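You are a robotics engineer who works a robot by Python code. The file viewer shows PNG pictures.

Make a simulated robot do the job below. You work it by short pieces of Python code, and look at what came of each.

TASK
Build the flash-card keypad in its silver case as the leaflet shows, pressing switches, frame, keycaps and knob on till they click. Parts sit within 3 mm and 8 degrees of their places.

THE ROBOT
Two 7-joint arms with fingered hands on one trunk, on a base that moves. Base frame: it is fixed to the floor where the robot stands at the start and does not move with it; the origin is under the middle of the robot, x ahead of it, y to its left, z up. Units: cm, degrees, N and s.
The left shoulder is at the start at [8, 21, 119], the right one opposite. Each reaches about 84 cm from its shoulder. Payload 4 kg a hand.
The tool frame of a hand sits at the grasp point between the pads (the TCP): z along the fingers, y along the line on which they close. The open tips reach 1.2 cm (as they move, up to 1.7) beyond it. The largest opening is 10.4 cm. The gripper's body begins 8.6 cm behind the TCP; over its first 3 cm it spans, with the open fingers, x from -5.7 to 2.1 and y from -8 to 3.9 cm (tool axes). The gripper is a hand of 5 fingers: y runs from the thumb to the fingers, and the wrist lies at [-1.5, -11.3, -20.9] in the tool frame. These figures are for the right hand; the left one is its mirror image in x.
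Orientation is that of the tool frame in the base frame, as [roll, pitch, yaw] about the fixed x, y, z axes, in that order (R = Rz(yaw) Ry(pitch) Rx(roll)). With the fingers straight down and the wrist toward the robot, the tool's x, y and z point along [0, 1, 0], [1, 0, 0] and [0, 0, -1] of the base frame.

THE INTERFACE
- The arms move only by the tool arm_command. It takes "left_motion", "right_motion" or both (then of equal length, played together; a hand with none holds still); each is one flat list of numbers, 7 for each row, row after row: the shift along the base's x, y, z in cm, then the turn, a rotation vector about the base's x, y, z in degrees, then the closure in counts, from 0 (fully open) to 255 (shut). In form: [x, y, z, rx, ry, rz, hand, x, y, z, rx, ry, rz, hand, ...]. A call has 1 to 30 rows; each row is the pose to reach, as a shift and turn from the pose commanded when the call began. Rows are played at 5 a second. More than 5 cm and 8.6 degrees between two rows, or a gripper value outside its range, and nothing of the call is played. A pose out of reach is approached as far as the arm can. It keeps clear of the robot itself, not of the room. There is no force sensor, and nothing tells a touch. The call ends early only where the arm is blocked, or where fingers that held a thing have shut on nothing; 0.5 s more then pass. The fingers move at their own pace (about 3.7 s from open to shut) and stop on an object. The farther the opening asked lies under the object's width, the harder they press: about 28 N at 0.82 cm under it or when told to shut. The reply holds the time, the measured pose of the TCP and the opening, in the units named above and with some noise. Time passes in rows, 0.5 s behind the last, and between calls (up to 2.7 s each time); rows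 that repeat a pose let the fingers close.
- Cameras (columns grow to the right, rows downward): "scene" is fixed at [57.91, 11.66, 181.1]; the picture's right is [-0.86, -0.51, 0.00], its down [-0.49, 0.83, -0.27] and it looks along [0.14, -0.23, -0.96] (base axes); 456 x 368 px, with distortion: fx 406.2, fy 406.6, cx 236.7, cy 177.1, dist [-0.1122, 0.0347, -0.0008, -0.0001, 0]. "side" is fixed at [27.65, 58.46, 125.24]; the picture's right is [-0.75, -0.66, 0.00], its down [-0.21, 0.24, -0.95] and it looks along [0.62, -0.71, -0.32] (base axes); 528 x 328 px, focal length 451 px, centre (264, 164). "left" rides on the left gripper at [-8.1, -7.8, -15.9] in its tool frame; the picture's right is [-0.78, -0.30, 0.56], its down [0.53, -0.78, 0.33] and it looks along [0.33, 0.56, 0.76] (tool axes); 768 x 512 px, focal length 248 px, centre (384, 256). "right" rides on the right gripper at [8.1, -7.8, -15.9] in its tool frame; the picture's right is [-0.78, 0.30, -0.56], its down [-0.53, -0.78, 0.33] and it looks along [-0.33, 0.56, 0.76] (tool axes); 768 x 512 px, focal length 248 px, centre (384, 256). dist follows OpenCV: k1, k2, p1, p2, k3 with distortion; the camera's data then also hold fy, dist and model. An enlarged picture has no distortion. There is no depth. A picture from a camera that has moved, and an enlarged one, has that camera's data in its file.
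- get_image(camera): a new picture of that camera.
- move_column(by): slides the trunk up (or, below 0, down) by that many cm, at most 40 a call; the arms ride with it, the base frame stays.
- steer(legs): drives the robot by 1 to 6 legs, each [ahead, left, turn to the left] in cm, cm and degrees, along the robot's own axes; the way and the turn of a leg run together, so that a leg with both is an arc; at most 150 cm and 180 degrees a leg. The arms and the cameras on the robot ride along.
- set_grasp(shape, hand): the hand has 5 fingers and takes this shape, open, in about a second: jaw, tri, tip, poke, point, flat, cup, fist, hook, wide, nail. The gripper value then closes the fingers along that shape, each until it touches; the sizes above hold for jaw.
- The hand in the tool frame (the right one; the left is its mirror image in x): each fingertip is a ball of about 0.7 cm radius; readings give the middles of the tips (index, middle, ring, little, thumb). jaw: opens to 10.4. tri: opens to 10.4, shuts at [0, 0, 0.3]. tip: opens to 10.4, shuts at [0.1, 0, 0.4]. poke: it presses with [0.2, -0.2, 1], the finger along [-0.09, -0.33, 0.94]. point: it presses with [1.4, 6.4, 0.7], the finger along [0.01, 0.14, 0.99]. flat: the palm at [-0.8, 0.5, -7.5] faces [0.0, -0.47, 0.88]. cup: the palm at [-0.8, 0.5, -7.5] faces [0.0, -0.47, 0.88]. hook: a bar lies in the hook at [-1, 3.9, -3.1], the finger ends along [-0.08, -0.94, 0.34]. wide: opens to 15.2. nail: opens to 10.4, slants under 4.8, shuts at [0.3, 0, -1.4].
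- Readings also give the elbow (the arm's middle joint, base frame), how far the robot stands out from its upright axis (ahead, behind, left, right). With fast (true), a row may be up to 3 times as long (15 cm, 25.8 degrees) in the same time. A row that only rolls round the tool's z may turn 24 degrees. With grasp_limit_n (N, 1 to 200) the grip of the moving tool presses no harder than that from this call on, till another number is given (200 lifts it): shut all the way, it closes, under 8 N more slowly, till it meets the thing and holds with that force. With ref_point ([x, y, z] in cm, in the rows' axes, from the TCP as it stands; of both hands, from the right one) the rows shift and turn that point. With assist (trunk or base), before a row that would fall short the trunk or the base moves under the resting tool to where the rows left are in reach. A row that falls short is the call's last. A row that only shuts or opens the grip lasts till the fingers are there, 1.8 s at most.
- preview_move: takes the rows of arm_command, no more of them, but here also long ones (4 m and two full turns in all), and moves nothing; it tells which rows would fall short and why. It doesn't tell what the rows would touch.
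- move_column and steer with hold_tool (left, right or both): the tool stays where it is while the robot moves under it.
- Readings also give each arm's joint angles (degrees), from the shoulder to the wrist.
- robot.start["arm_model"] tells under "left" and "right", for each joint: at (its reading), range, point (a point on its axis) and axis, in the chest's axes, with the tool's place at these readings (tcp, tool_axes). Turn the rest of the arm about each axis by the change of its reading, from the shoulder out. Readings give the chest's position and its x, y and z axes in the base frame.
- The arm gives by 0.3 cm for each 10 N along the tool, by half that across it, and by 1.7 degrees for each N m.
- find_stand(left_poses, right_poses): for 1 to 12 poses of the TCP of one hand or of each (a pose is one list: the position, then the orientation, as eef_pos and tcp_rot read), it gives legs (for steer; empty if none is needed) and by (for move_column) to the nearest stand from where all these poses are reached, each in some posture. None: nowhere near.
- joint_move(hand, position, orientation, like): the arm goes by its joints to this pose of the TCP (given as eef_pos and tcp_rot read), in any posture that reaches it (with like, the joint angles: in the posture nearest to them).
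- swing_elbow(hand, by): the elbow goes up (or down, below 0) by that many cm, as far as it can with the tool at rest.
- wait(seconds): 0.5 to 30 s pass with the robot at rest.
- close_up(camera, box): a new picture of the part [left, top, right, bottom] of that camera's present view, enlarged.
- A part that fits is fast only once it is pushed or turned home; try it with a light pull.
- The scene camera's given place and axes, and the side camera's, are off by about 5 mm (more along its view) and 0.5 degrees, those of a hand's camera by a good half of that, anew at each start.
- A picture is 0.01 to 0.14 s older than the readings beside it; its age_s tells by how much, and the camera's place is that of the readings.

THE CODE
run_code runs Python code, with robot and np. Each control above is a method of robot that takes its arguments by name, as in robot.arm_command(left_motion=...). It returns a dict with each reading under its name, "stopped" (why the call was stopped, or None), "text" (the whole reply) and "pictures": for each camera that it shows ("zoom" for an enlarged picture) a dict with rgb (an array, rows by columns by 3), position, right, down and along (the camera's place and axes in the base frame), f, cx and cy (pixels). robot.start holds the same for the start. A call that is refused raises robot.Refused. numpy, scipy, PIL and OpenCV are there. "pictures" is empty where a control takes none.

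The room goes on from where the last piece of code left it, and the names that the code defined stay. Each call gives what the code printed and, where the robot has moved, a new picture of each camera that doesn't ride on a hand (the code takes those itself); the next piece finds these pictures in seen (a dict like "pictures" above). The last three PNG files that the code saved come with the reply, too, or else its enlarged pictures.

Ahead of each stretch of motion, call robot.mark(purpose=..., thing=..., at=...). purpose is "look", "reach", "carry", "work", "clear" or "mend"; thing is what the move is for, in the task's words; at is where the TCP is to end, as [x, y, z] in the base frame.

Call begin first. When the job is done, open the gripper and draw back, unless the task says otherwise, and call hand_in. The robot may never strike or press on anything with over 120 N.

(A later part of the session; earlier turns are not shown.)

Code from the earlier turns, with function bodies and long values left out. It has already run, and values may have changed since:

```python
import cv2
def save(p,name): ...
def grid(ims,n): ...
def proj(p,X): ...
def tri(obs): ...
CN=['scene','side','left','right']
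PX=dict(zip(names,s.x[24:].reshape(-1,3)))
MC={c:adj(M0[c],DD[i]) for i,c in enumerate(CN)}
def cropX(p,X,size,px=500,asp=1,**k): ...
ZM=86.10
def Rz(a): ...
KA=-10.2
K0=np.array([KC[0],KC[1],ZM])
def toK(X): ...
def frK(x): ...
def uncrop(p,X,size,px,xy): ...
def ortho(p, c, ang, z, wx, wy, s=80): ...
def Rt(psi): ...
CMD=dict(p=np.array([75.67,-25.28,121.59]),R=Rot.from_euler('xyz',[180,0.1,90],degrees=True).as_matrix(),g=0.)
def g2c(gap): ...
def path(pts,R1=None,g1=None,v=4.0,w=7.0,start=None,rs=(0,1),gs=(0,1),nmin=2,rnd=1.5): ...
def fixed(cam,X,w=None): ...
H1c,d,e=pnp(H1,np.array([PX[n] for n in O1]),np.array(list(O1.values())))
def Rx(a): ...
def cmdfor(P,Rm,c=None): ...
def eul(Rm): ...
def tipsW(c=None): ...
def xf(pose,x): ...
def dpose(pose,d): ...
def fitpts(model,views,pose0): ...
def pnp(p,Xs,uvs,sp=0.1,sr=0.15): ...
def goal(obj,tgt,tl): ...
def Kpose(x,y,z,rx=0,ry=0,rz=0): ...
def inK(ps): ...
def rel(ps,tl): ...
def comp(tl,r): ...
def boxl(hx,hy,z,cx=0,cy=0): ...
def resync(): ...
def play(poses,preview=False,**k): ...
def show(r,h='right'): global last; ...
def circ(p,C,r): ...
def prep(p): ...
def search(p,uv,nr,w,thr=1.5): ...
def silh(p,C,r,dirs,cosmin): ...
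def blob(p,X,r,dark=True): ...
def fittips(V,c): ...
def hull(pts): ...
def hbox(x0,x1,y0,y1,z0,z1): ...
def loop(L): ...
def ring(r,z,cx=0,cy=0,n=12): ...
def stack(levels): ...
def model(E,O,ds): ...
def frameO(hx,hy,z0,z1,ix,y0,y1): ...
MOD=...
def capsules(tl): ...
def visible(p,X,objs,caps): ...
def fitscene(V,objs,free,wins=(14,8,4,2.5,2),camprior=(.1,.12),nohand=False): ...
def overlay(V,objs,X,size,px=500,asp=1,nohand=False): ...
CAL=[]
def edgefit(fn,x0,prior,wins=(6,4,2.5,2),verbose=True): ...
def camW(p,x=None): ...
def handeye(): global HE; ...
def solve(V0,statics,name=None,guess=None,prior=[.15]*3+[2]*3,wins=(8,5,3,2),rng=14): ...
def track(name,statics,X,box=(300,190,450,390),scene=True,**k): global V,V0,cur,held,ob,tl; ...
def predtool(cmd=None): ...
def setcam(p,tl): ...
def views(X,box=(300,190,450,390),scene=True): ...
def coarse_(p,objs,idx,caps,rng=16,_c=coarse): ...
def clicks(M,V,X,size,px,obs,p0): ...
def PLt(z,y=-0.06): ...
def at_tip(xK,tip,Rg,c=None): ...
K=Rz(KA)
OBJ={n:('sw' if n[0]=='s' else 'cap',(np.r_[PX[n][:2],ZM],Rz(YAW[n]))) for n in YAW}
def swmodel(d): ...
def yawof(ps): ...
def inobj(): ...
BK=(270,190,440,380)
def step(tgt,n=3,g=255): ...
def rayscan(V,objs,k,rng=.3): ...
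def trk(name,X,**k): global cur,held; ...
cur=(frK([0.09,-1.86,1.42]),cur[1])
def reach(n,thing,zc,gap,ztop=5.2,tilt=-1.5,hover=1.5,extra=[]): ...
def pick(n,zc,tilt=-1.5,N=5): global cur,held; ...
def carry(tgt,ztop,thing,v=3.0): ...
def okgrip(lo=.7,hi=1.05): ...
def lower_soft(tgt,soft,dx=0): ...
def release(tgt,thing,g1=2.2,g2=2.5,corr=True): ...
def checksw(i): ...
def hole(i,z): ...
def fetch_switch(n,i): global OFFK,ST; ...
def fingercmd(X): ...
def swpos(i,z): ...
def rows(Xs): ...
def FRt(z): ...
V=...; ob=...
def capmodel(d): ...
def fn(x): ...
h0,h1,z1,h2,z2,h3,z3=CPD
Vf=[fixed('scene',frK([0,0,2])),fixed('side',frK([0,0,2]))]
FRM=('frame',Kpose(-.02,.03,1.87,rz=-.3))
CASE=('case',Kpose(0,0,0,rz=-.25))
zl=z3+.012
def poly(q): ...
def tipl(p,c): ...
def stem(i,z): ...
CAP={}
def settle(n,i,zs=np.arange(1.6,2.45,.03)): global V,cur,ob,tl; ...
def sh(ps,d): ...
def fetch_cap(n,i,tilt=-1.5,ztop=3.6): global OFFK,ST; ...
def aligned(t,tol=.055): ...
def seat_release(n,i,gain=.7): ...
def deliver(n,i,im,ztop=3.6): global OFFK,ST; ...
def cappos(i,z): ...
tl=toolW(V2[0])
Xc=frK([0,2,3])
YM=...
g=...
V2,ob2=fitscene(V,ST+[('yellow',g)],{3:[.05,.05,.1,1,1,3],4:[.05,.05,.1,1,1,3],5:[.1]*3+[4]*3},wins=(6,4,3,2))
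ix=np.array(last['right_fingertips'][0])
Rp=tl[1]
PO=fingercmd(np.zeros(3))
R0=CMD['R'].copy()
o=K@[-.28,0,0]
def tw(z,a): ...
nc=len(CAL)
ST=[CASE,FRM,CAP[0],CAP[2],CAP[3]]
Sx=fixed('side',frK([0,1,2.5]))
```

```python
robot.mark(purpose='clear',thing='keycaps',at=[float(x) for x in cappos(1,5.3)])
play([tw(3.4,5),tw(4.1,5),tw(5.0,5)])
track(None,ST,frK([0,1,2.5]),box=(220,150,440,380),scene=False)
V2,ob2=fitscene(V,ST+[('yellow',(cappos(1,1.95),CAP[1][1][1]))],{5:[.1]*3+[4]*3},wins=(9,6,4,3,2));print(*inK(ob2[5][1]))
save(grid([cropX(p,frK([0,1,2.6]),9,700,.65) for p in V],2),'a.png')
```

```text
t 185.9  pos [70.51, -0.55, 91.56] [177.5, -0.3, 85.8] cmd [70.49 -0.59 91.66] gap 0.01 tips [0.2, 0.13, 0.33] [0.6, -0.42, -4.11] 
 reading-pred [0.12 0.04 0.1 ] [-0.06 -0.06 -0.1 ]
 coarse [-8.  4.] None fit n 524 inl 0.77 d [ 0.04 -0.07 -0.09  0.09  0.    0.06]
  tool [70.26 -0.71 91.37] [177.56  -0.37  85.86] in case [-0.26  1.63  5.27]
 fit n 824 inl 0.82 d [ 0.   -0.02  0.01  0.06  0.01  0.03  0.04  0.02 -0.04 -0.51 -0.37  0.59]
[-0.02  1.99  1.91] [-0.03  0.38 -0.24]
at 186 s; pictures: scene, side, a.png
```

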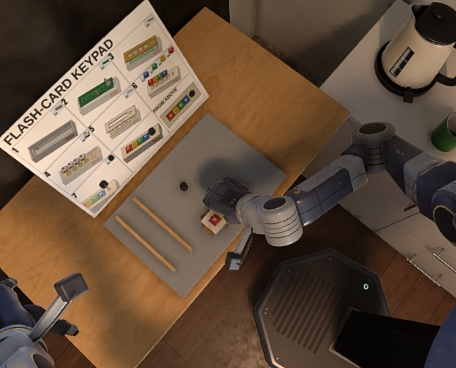

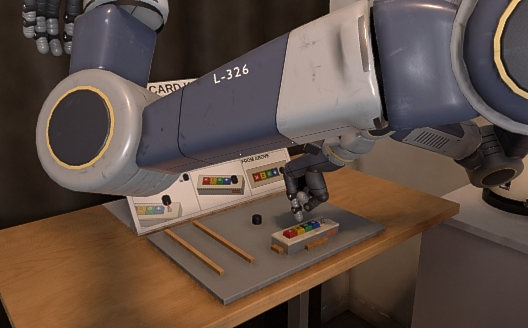

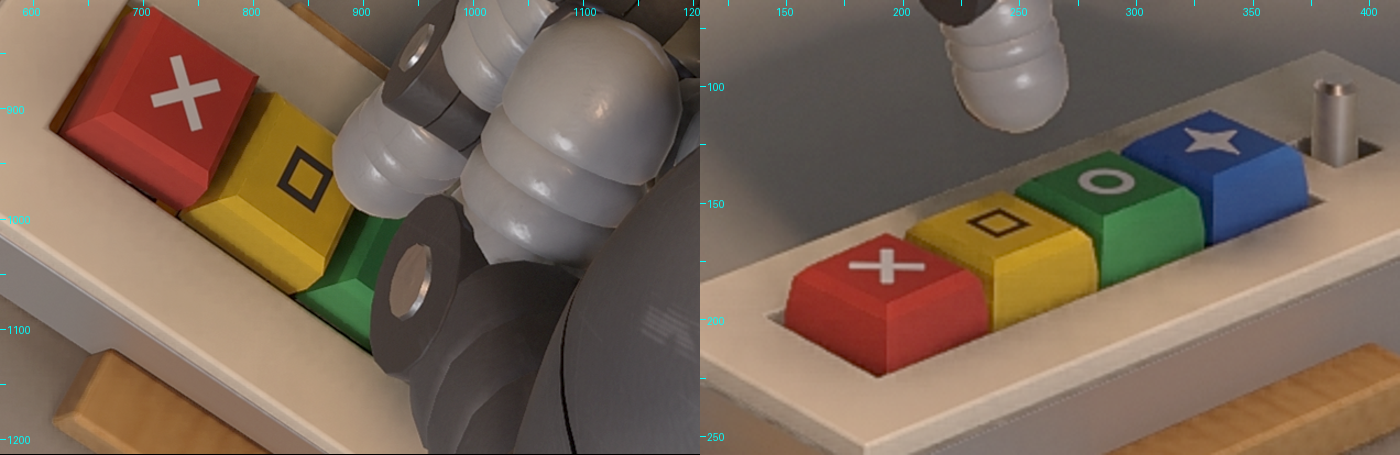

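```python
CAP[1]=ob2[5]
Xs_=frK([0,-4.1,2.7]);shf=tri([(Vf[0],uncrop(Vf[0],Xs_,3,400,(209,197))),(Vf[1],uncrop(Vf[1],Xs_,3,400,(609,143)))]);print('shaft',toK(shf[0]),shf[1])
def knmodel(d):
    r0,r1,z1,r2,z2=d;t=np.linspace(0,2*np.pi,48,endpoint=False);c,s=np.cos(t),np.sin(t)
    return np.concatenate([np.c_[r*c,r*s,0*t+z] for r,z in((r0,.03),(r1,z1))]),np.tile(np.c_[-s,c,0*t],(2,1))
def knO(d): P,_=knmodel(d);return [hull(P*[.99,.99,1])]
d0=np.array([.92,.9,1.49,.85,1.5]);P0,T0=knmodel(d0);MOD['knob']=dict(P=P0,T=T0,O=knO(d0));OBJ['knob']=('knob',(np.r_[PX['knob'][:2],ZM],Rz(-18)))
Vs=[H1c]+[MC[c] for c in CN];vis=[visible(p,xf(OBJ['knob'][1],P0),[OBJ['knob']],[]) for p in Vs]
def fn(x):
    P,T=knmodel(d0+np.r_[x[:3],0,0]);o=[]
    for p,v in zip(Vs,vis):
        ps=dpose(OBJ['knob'][1],np.r_[x[3:5],0,0,0,0]);uv=proj(p,xf(ps,P[v]));tg=proj(p,xf(ps,P[v]+.01*T[v]))-uv;tg/=np.linalg.norm(tg,axis=1,keepdims=True);o.append((p,uv,tg[:,::-1]*[1,-1]))
    return o
x=edgefit(fn,np.zeros(5),[.05]*5,wins=(5,3,2,2));d0=d0+np.r_[x[:3],0,0];print(d0);P0,T0=knmodel(d0);MOD['knob']=dict(P=P0,T=T0,O=knO(d0));OBJ['knob']=('knob',dpose(OBJ['knob'][1],np.r_[x[3:5],0,0,0,0]))
def pickpose(n,zc,tilt=-2.5):
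    ps=OBJ[n][1];Rg=Rt(yawof(ps))@Rx(tilt);return ps[0]+[0,0,zc]-Rg@[0.0,0.08,0.36],Rg
robot.mark(purpose='reach',thing='knob',at=[float(x) for x in pickpose('knob',1.0)[0]])
show(robot.set_grasp(shape='tri',hand='right'));CMD['g']=0.
reach('knob','knob',1.0,2.7,ztop=5.2,tilt=-2.5)
print((tipsW(V[0])[[0,1,4]]-OBJ['knob'][1][0])@OBJ['knob'][1][1])
save(grid(overlay(V[:1],ob,OBJ['knob'][1][0]+[0,0,1.2],7,450)+[cropX(V[1],OBJ['knob'][1][0]+[0,0,1.8],7,450,lines=tipl(V[1],V[0]))]+overlay([H1c],[OBJ['knob']],OBJ['knob'][1][0]+[0,0,.7],3.5,450,nohand=True),3),'a.png')
```

```text
shaft [-0.08 -4.09  3.21] [0.009518799952214446, 0.009518799952210876]
 fit n 374 inl 0.87 d [ 0.03  0.03 -0.03  0.03 -0.01]
[0.95 0.93 1.46 0.85 1.5 ]
t 186.8  pos [70.52, -0.55, 91.54] [177.5, -0.3, 85.8] cmd [70.49 -0.59 91.66] gap 9.31 tips [0.78, 5.59, 0.26] [-0.04, -5.64, 0.18] [-0.84, 5.24, 0.37]
t 190.6  pos [81.75, -1.69, 89.11] [177.3, 0.1, 72.2] cmd [81.79 -1.69 89.25] gap 2.93 tips [0.85, 1.93, 0.36] [0.13, -2.31, 0.33] [-0.83, 1.99, 0.35]
 reading-pred [-0.09  0.19 -0.09] [-0.25 -0.07  0.15]
 coarse [-2.  0.] None fit n 75 inl 0.91 d [ 0.01 -0.02  0.01  0.08  0.04 -0.  ]
  tool [81.52 -1.75 88.93] [177.44   0.11  72.11] in case [11.    2.61  2.83]
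  tips [ 1.78  0.9   2.55 -2.45  0.17  2.4 ]
[[ 1.78  0.9   2.55]
 [ 1.85 -0.78  2.57]
 [-2.45  0.17  2.4 ]]
at 191 s; pictures: scene, side, a.png
```

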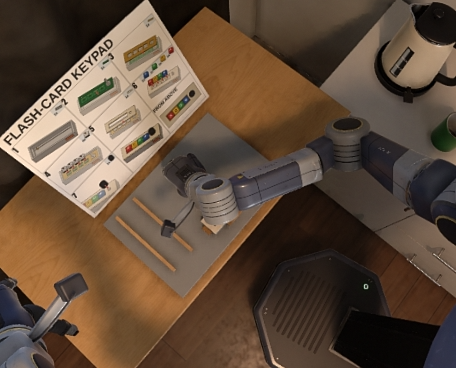

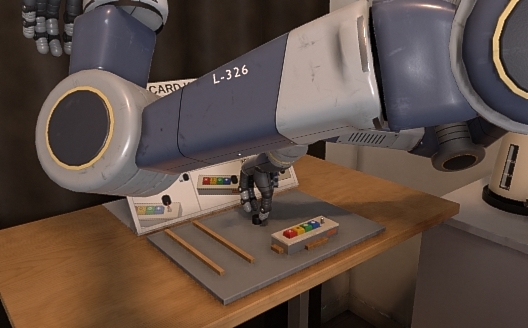

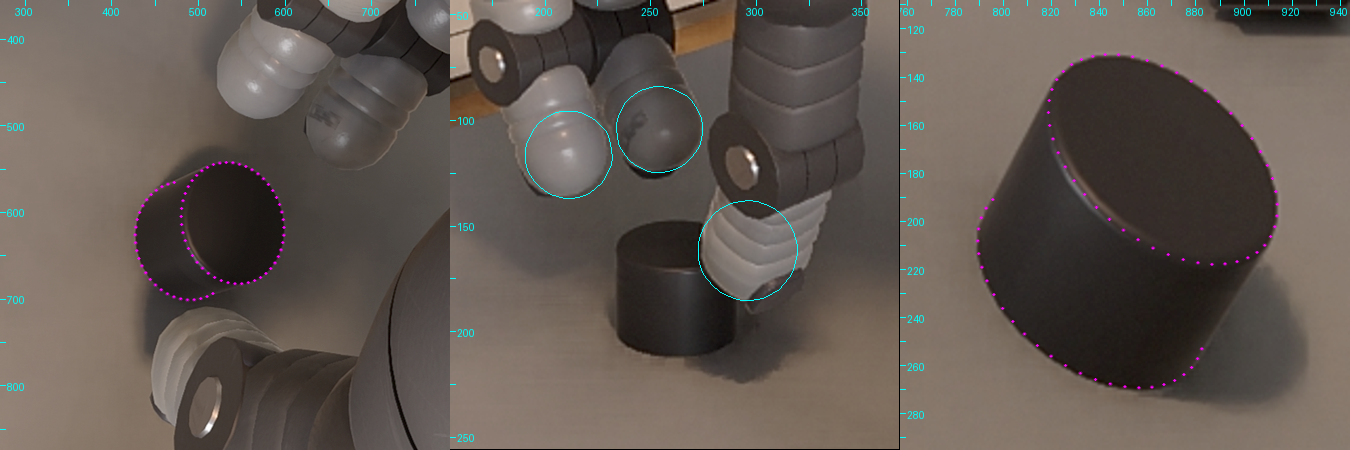

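```python
pick('knob',0.98,-2,N=4);im=overlay(V[:2],ob,cur[0]+[0,0,.9],5,380)
t=(tipsW(V[0])[[0,1,4]]-cur[0])@cur[1];print(t)
SHK=np.array([-0.04,-4.12,0])
def shaft(z): return (frK(SHK+[0,0,z]),Rz(-18))
if (np.hypot(t[:,0],t[:,1])<1.72).all() and (np.abs(t[:,2]-1)<.25).all():
    cur=(cur[0],cur[1]@Rz(-18-yawof(cur)));held=rel(cur,tl)
    carry(shaft(3.65),4.2,'knob',v=2.8);ST=[CASE,FRM]+list(CAP.values())
    trk('knob',shaft(3.6)[0],rng=20,prior=[.06]*3+[3,3,.1]);im+=overlay(V[:2],ob,cur[0]+[0,0,.2],6,380)
save(grid(im,4),'a.png')
```

```text
t 193.1  pos [81.79, -1.7, 87.58] [177.7, -0.2, 71.7] cmd [81.84 -1.76 87.76] gap 1.24 tips [0.93, 1.32, 0.42] [0.03, -1.39, 0.23] [-0.92, 1.32, 0.39]
 reading-pred [0.03 0.01 0.16] [-0.15 -0.36 -0.3 ]
 coarse [0. 0.] [-1. -1.] fit n 97 inl 0.91 d [-0.02 -0.01 -0.02 -0.02  0.   -0.01 -0.03 -0.    0.01 -0.06  0.13  0.02]
  knob in case [11.13  2.54  0.  ] [-0.1   0.11 -7.78] tool [11.05  2.53  1.34]
  moved [-0.02  0.    0.  ] [-0.1   0.11  0.02]
  tips in part [ 1.26  0.9   0.97 -1.46  0.01  1.05]
[[ 1.26  0.9   0.97]
 [ 1.25 -0.95  0.99]
 [-1.46  0.01  1.05]]
t 195.6  pos [69.67, -6.16, 91.24] [177.7, -0.2, 71.7] cmd [69.66 -6.35 91.23] gap 1.23 tips [0.93, 1.32, 0.42] [0.03, -1.39, 0.23] [-0.92, 1.32, 0.39]
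 reading-pred [-0.09  0.15  0.08] [ 0.08 -0.12 -0.42]
 coarse [0. 5.] [0. 0.] fit n 893 inl 0.76 d [ 0.    0.02  0.05  0.07 -0.   -0.31 -0.08  0.05  0.08  0.41  0.65  0.  ]
  knob in case [-0.11 -3.98  3.62] [ 0.18  0.69 -7.92] tool [-0.16 -4.03  4.91]
  ray -0.01 -> [-0.11 -3.98  3.63] [ 0.18  0.69 -7.92]
  tips in part [ 1.29  0.87  0.93 -1.43 -0.01  0.98]
at 196 s; pictures: scene, side, a.png
```

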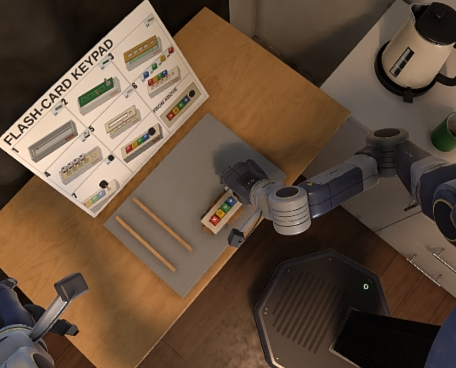

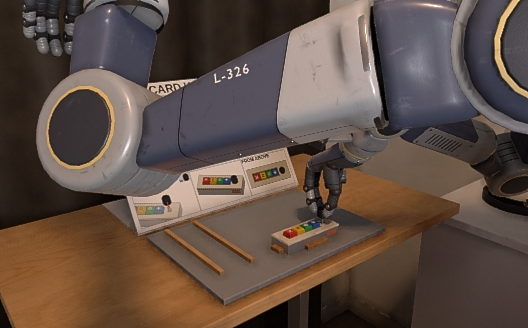

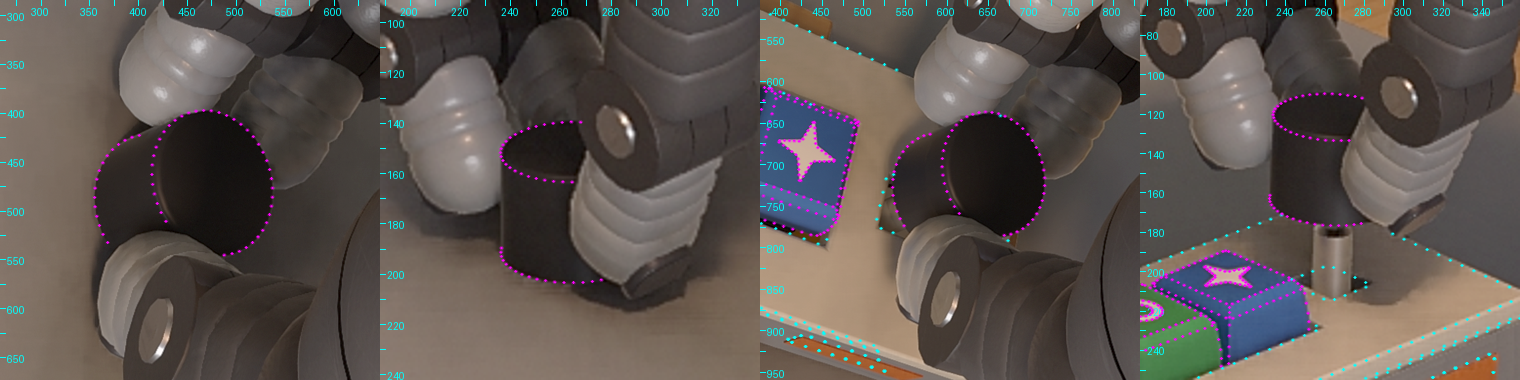

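```python
SHK=np.array([-0.055,-4.10,0])
P,Rc=goal(cur,shaft(2.65),tl)
play([(P+[0,0,d],Rc,255) for d in(.85,.65,.42,.2,0)])
trk('knob',shaft(3.2)[0],rng=14,prior=[.06]*3+[3,3,.1]);print('give',np.array(last['right_eef_pos'])-CMD['p'])
save(grid(overlay(V[:2],ob,cur[0]+[0,0,.4],6,450),2),'a.png')
```

```text
t 197.0  pos [69.76, -6.49, 90.29] [177.4, 0.0, 72.2] cmd [69.69 -6.47 90.25] gap 1.27 tips [0.93, 1.32, 0.42] [0.16, -1.36, 0.26] [-0.94, 1.33, 0.32]
 reading-pred [ 0.09  0.07 -0.09] [-0.11  0.46  0.51]
 coarse [-7.  2.] [4. 0.] fit n 856 inl 0.79 d [ 0.06 -0.03 -0.15 -0.06  0.06  0.06 -0.    0.02 -0.07  1.48  1.65 -0.  ]
  knob in case [-0.01 -4.18  2.66] [ 0.81  2.19 -7.58] tool [-0.01 -4.23  3.84]
  ray 0.0 -> [-0.01 -4.18  2.66] [ 0.81  2.19 -7.58]
  tips in part [ 1.31  0.89  0.86 -1.37  0.13  0.8 ]
give [ 0.07 -0.02  0.04]
at 197 s; pictures: scene, side, a.png
```

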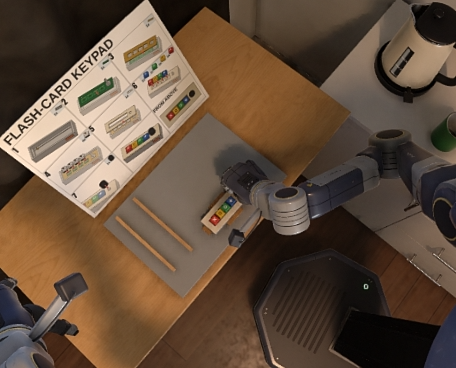

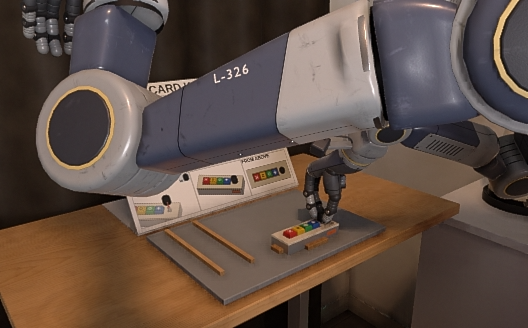

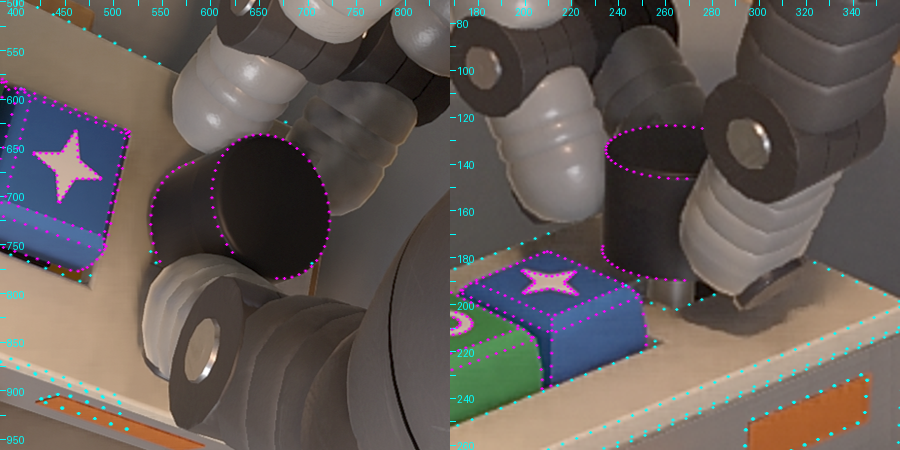

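```python
p0=CMD['p']+K@[-.03,.04,0];Rc=CMD['R']
play([(p0+[0,0,-.15],Rc,255),(p0+[0,0,-.32],Rc,255)])
robot.mark(purpose='clear',thing='knob',at=[float(x) for x in tl[0]+[0,0,0]])
play([(p0+[0,0,-.32],Rc,g2c(2.4)),(p0+[0,0,-.1],Rc,g2c(2.8))])
trk('knob',shaft(3.2)[0],guess=shaft(2.4),rng=16,prior=[.1]*3+[3,3,.1])
save(grid(overlay(V[:2],ob,cur[0]+[0,0,.6],6,450),2),'a.png')
```

```text
t 197.7  pos [69.73, -6.34, 89.96] [177.4, 0.0, 72.2] cmd [69.66 -6.43 89.93] gap 1.35 tips [0.93, 1.32, 0.42] [0.16, -1.36, 0.26] [-0.94, 1.33, 0.32]
t 199.2  pos [69.71, -6.47, 90.12] [177.4, 0.0, 72.2] cmd [69.66 -6.43 90.15] gap 2.75 tips [0.82, 2.1, 0.39] [0.0, -2.14, 0.3] [-0.79, 2.16, 0.42]
 reading-pred [-0.13 -0.05  0.06] [-0.15  0.19  0.3 ]
 coarse [ 2. -8.] [3. 3.] fit n 902 inl 0.79 d [-0.01  0.02  0.05  0.01 -0.03 -0.09  0.01 -0.03  0.02 -1.01 -0.38 -0.  ]
  knob in case [-0.07 -4.17  2.43] [-0.85 -0.68 -7.8 ] tool [-0.17 -4.21  3.75]
  ray 0.0 -> [-0.07 -4.17  2.43] [-0.85 -0.68 -7.8 ]
  tips in part [ 2.03  0.75  1.02 -2.21 -0.06  0.95]
at 199 s; pictures: scene, side, a.png
```

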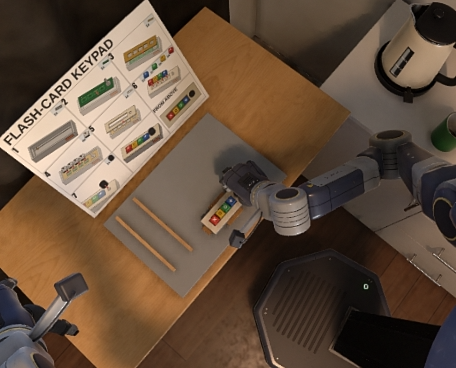

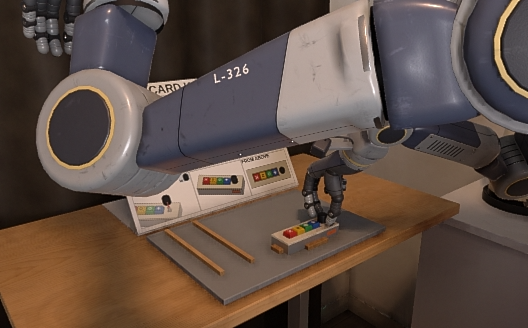

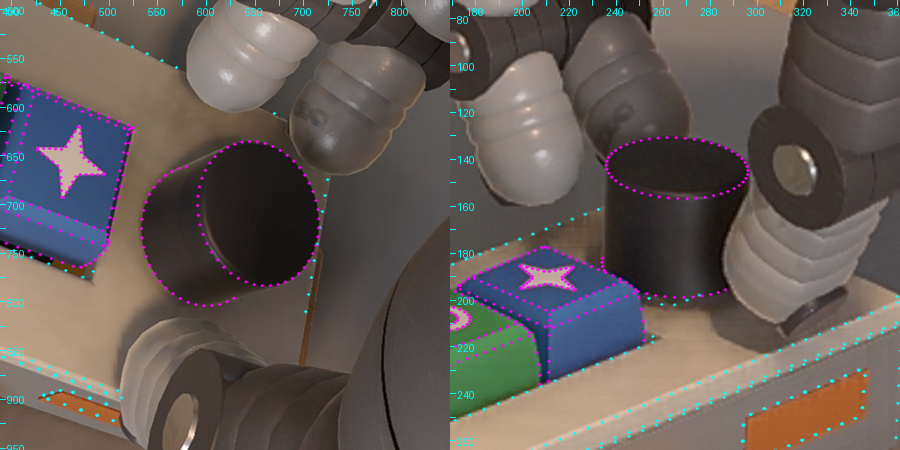

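```python
KN=cur;S_before=V[1]
play(path([CMD['p']+[0,0,2.6]],v=1.6))
def knpos(z): return np.r_[KN[0][:2],ZM+z]+Rz(-18)@[-.25,0,0]
robot.mark(purpose='work',thing='knob',at=[float(x) for x in knpos(4.8)])
show(robot.set_grasp(shape='poke',hand='right'));CMD['g']=0.
ix=np.array([0.25,-0.08,0.29]);Rp=tl[1];PO=fingercmd(np.zeros(3))
play(rows([knpos(z) for z in(5.7,5.3,5.0,4.7,4.3,3.9,3.68)]));print('give',np.array(last['right_eef_pos'])-CMD['p'])
Sx=fixed('side',shaft(3.2)[0])
save(grid([cropX(p,shaft(3.3)[0],5,480) for p in (S_before,Sx)],2),'a.png')
```

```text
t 200.0  pos [69.7, -6.37, 92.63] [177.4, 0.0, 72.2] cmd [69.66 -6.43 92.75] gap 2.76 tips [0.82, 2.1, 0.39] [0.0, -2.14, 0.3] [-0.79, 2.16, 0.42]
t 201.6  pos [69.7, -6.4, 92.62] [177.4, 0.0, 72.2] cmd [69.66 -6.43 92.75] gap 0.0 tips [0.16, 0.39, 0.37] [1.11, 0.02, -3.88] 
t 203.3  pos [69.61, -6.43, 91.06] [176.6, -0.5, 72.3] cmd [69.52 -6.6  90.37] gap 0.0 tips [0.23, 0.03, 0.27] [0.63, -0.23, -4.1] 
give [0.09 0.17 0.69]
at 203 s; pictures: scene, side, a.png
```

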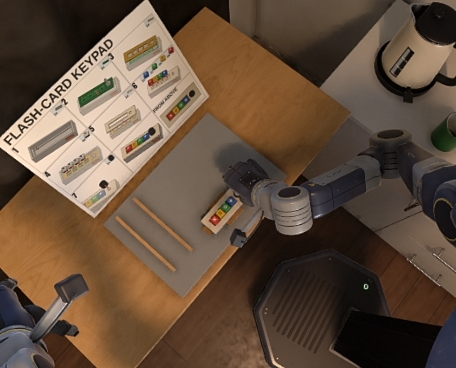

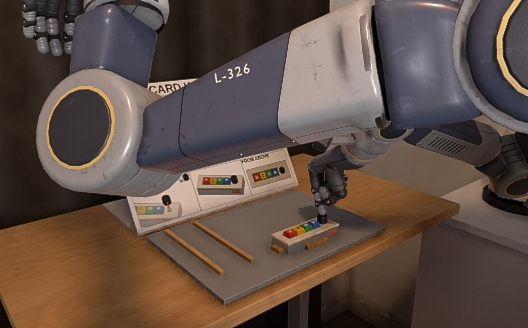

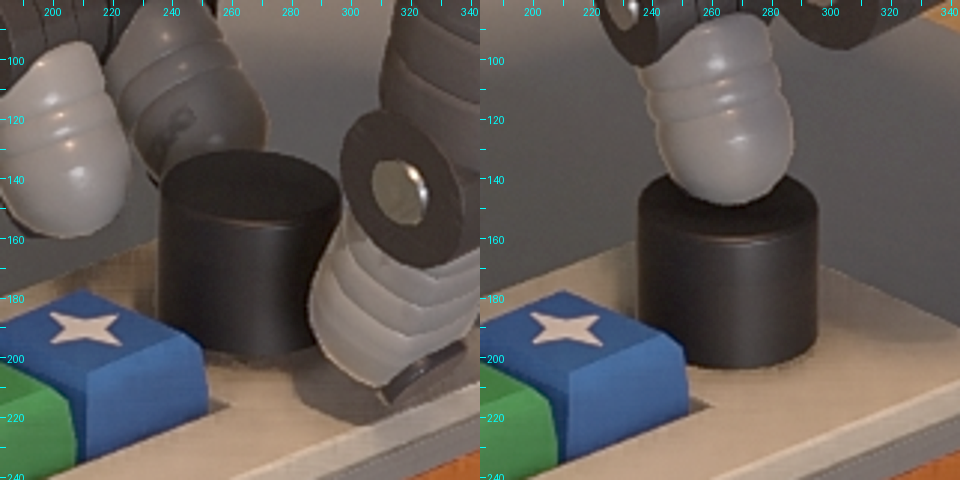

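```python
robot.mark(purpose='clear',thing='knob',at=[float(x) for x in knpos(6.2)])
play(rows([knpos(z) for z in(4.3,5.1,5.9)]))
OBJ['knob']=('knob',(np.r_[KN[0][:2],ZM+2.29],Rz(-18)))
robot.mark(purpose='reach',thing='knob',at=[float(x) for x in pickpose('knob',1.05,-2.5)[0]])
show(robot.set_grasp(shape='tri',hand='right'));CMD['g']=0.
trk('knob',shaft(3.2)[0],guess=OBJ['knob'][1],rng=10,prior=[.1]*3+[3,3,.1]);KN2=cur
OBJ['knob']=('knob',(cur[0],Rz(-18)));S_before=V[1]
save(grid(overlay(V[:2],ob,cur[0]+K@[0,2,.3],10,560,.7),2),'a.png')
```

```text
t 204.3  pos [69.7, -6.49, 92.58] [177.1, 0.0, 72.2] cmd [69.52 -6.6  92.59] gap 0.0 tips [0.19, 0.21, 0.4] [0.63, -0.23, -4.1] 
t 205.2  pos [69.71, -6.49, 92.55] [177.1, 0.0, 72.2] cmd [69.52 -6.6  92.59] gap 9.72 tips [0.8, 5.35, 0.49] [-0.01, -5.64, 0.33] [-0.87, 5.65, 0.34]
 reading-pred [0.11 0.02 0.1 ] [ 0.   -0.08  0.23]
 coarse [-3. 11.] [-1. -2.] fit n 934 inl 0.75 d [-0.06 -0.03 -0.04  0.09 -0.19 -0.02 -0.01  0.01  0.01 -0.98 -0.32 -0.  ]
  knob in case [-0.05 -4.14  2.31] [-0.83 -0.61 -7.8 ] tool [-0.15 -4.37  6.24]
  ray 0.0 -> [-0.05 -4.14  2.31] [-0.83 -0.61 -7.8 ]
  tips in part [ 5.34  0.5   3.67 -5.64 -0.3   3.37]
at 205 s; pictures: scene, side, a.png
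```

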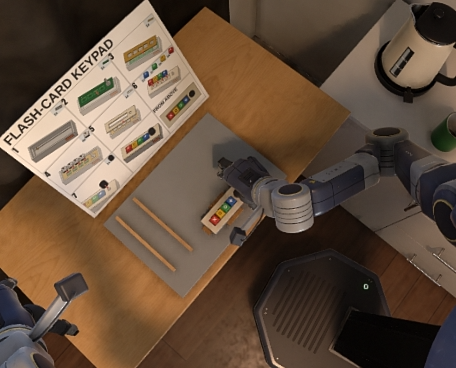

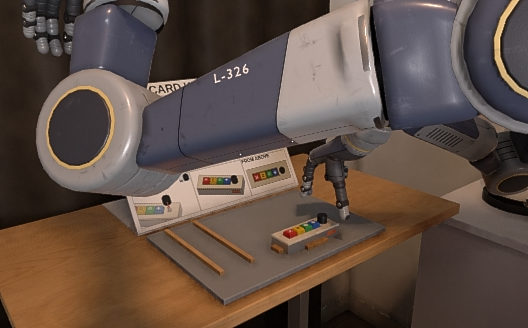

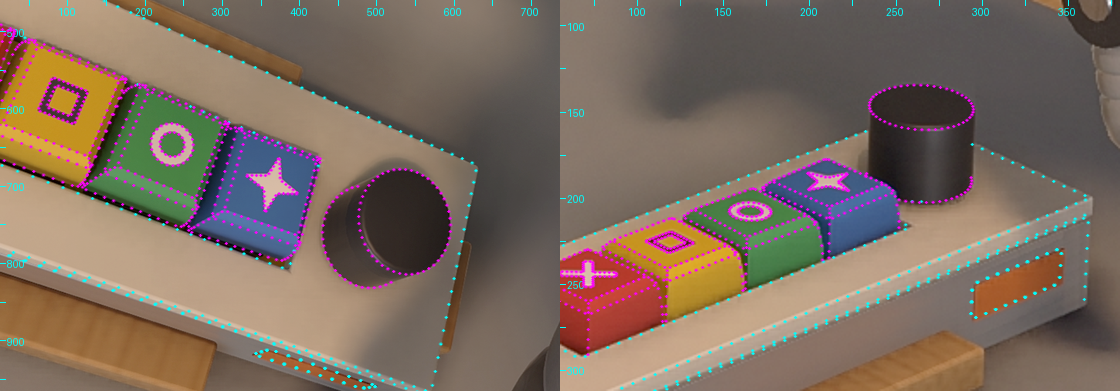

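```python
P,Rc=cmdfor(*pickpose('knob',1.05,-2.5),V[0])
play(path([P],Rc,g2c(2.7),v=1)+[(P,Rc,255)]*2,grasp_limit_n=3)
Sg=fixed('side',shaft(3.2)[0])
robot.mark(purpose='work',thing='knob',at=[float(x) for x in pickpose('knob',1.25,-2.5)[0]])
play([(P+[0,0,.1],Rc,255),(P+[0,0,.22],Rc,255)])
Sx=fixed('side',shaft(3.2)[0])
save(grid([cropX(p,frK([0,-2.5,2.3]),9,620,.8) for p in (S_before,Sg,Sx)],3),'a.png')
def shift(a,b,X,r=9):
    u,v=proj(a,X).astype(int);A=cv2.cvtColor(a['rgb'],cv2.COLOR_RGB2GRAY);B=cv2.cvtColor(b['rgb'],cv2.COLOR_RGB2GRAY)
    q,_,_=cv2.calcOpticalFlowPyrLK(A,B,np.float32([[[u,v]]]),None,winSize=(2*r+1,2*r+1),maxLevel=1);return (q[0,0]-[u,v])/30
for n,X in dict(blue=cappos(3,2.97),green=cappos(2,2.97),red=cappos(0,2.97),label=frK([-2.3,-3.22,.72]),framecorner=frK([-2.28,-6.2,2.15])).items(): print(n,shift(S_before,Sg,X),shift(S_before,Sx,X))
```

```text
t 210.6  pos [69.72, -6.39, 90.1] [177.1, 0.0, 72.2] cmd [69.56 -6.36 90.06] gap 1.26 tips [0.89, 1.34, 0.38] [0.0, -1.35, 0.27] [-0.96, 1.32, 0.4]
t 211.3  pos [69.65, -6.37, 90.23] [177.1, 0.0, 72.2] cmd [69.56 -6.36 90.28] gap 1.25 tips [0.89, 1.34, 0.38] [0.0, -1.35, 0.27] [-0.96, 1.32, 0.4]
blue [0. 0.] [-0.01 -0.08]
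green [0. 0.] [-0.01 -0.06]
red [-0.  0.] [-0.02 -0.02]
label [0.01 0.02] [-0.02  0.17]
framecorner [-0.01 -0.03] [-0.02 -0.13]
at 211 s; pictures: scene, side, a.png
```

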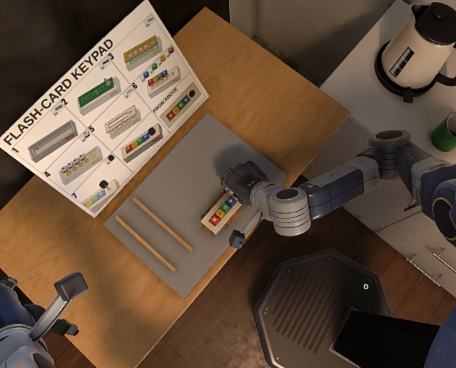

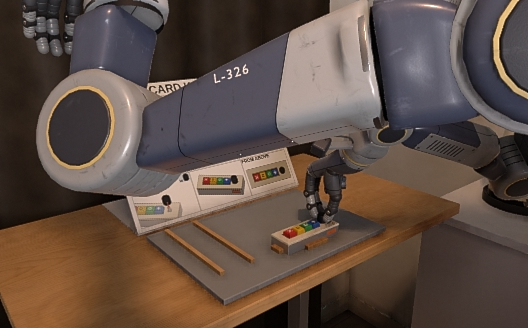

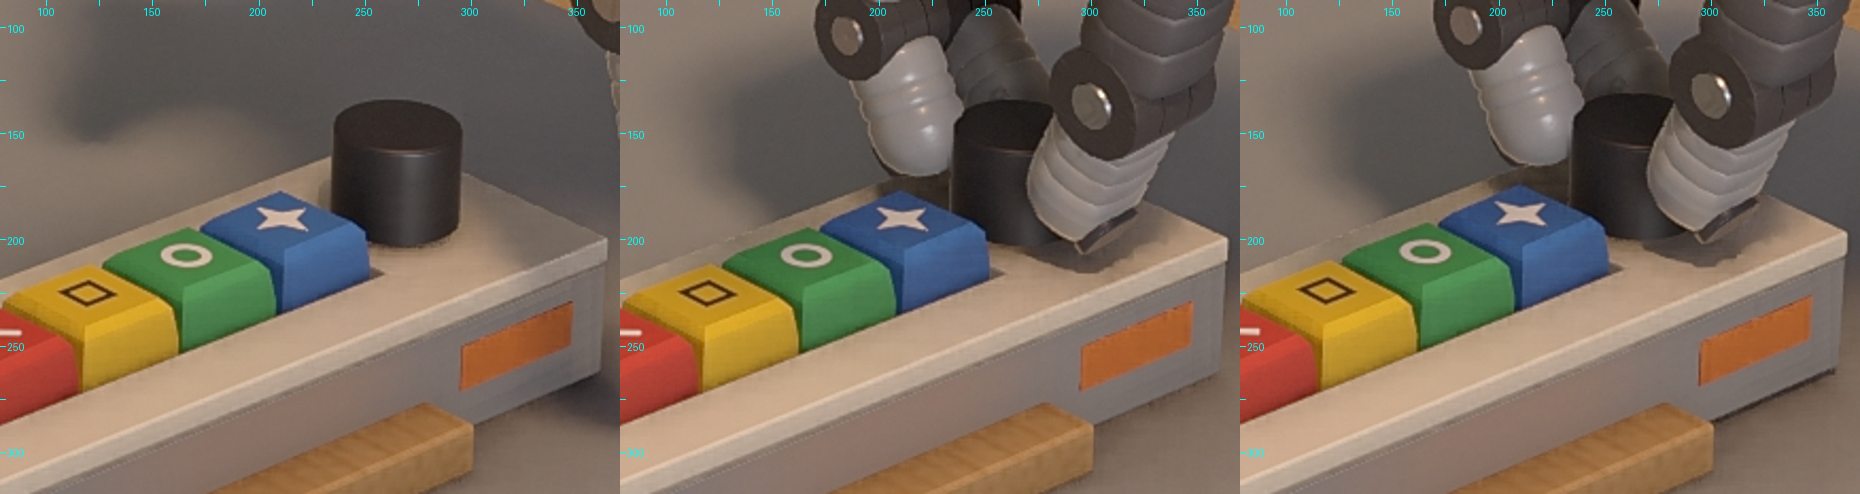

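```python
robot.mark(purpose='clear',thing='keypad',at=[65.0,-18.0,103.0])
a=[(P,Rc,255),(P,Rc,g2c(2.8))]
play(a+path([P+[0,0,5],P+[-4.5,-11.5,13]],g1=g2c(7.5),v=3,start=a[-1],rnd=3,gs=(.15,1)))
Vf=[fixed('scene',frK([0,0,2])),fixed('side',frK([0,0,2]))]
objs=[CASE,FRM]+[CAP[i] for i in range(4)]+[OBJ['knob']]
Vf2,o2=fitscene(Vf,objs,{0:[.05,.05,.02,.1,.1,.5],1:[.05,.05,.05,.3,.3,.5],**{i:[.05,.05,.05,1,1,3] for i in range(2,7)}},wins=(5,4,3),camprior=(.001,.001),nohand=True)
for o in o2: print(o[0],*inK(o[1]))
save(grid([ortho(Vf[0],K0,KA,ZM+2.6,7.2,15,55),cropX(Vf[1],frK([0,0,1.9]),14,825,.48)],2),'a.png')
```

```text
t 214.9  pos [65.12, -17.88, 102.98] [177.1, -0.1, 72.2] cmd [ 65.06 -17.86 103.06] gap 7.5 tips [0.87, 4.47, 0.43] [0.03, -4.46, 0.33] [-0.82, 4.5, 0.38]
 fit n 2175 inl 0.91 d [-0.   -0.   -0.   -0.    0.   -0.    0.02 -0.03 -0.01  0.16 -0.03 -0.33 -0.03  0.01  0.02 -0.16 -0.54 -0.43 -0.01  0.06  0.03  0.05 -0.04 -0.39 -0.02  0.04
  0.02 -0.08  0.12 -0.57 -0.    0.04  0.01 -0.18 -0.24  0.59  0.    0.02 -0.   -0.19  0.08 -0.76 -0.    0.01 -0.01 -0.49 -0.06 -0.04]
case [ 0.03 -0.03 -0.01] [ 0.16 -0.   -0.58]
frame [-0.05  0.04  1.89] [-0.06 -0.56 -0.73]
red [-0.03  3.94  1.93] [0.22 0.27 2.83]
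yellow [-0.05  2.03  1.93] [-0.13  0.48 -0.82]
green [-0.05  0.12  1.92] [-0.2   0.41 -1.42]
blue [-0.06 -1.79  1.92] [-0.18  0.47  1.02]
knob [-0.06 -4.14  2.29] [-0.45 -0.21 -7.84]
at 215 s; pictures: scene, side, a.png
```

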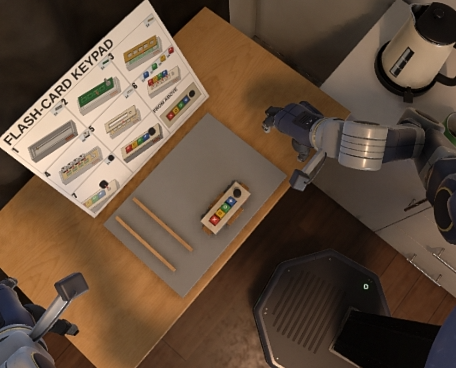

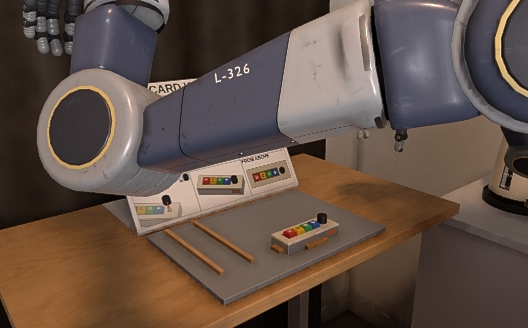

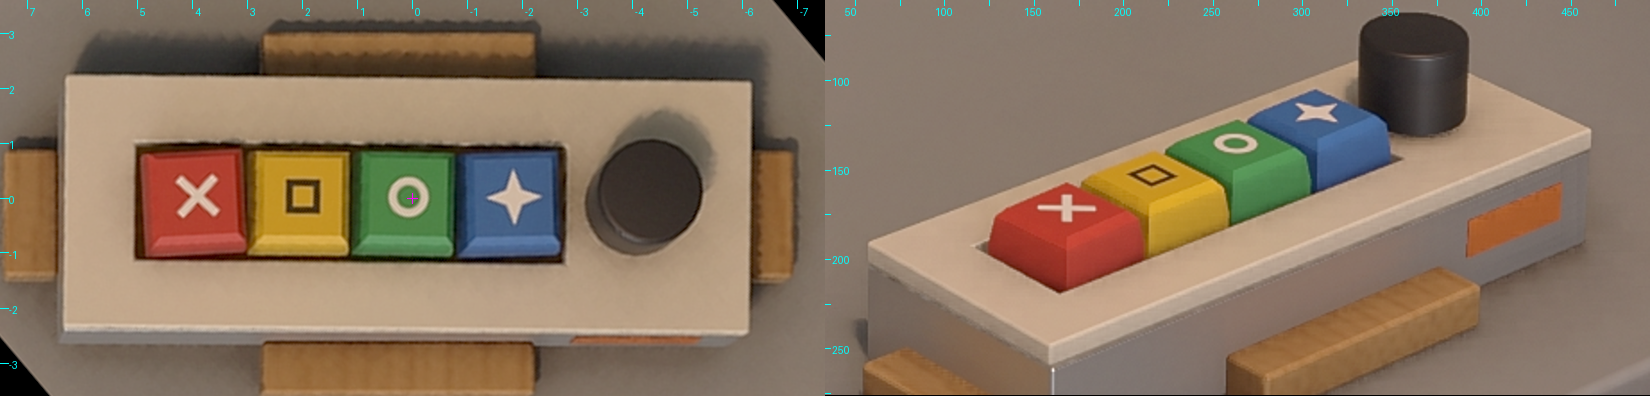

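Request:
hand_in()

```text
Handed in.
```

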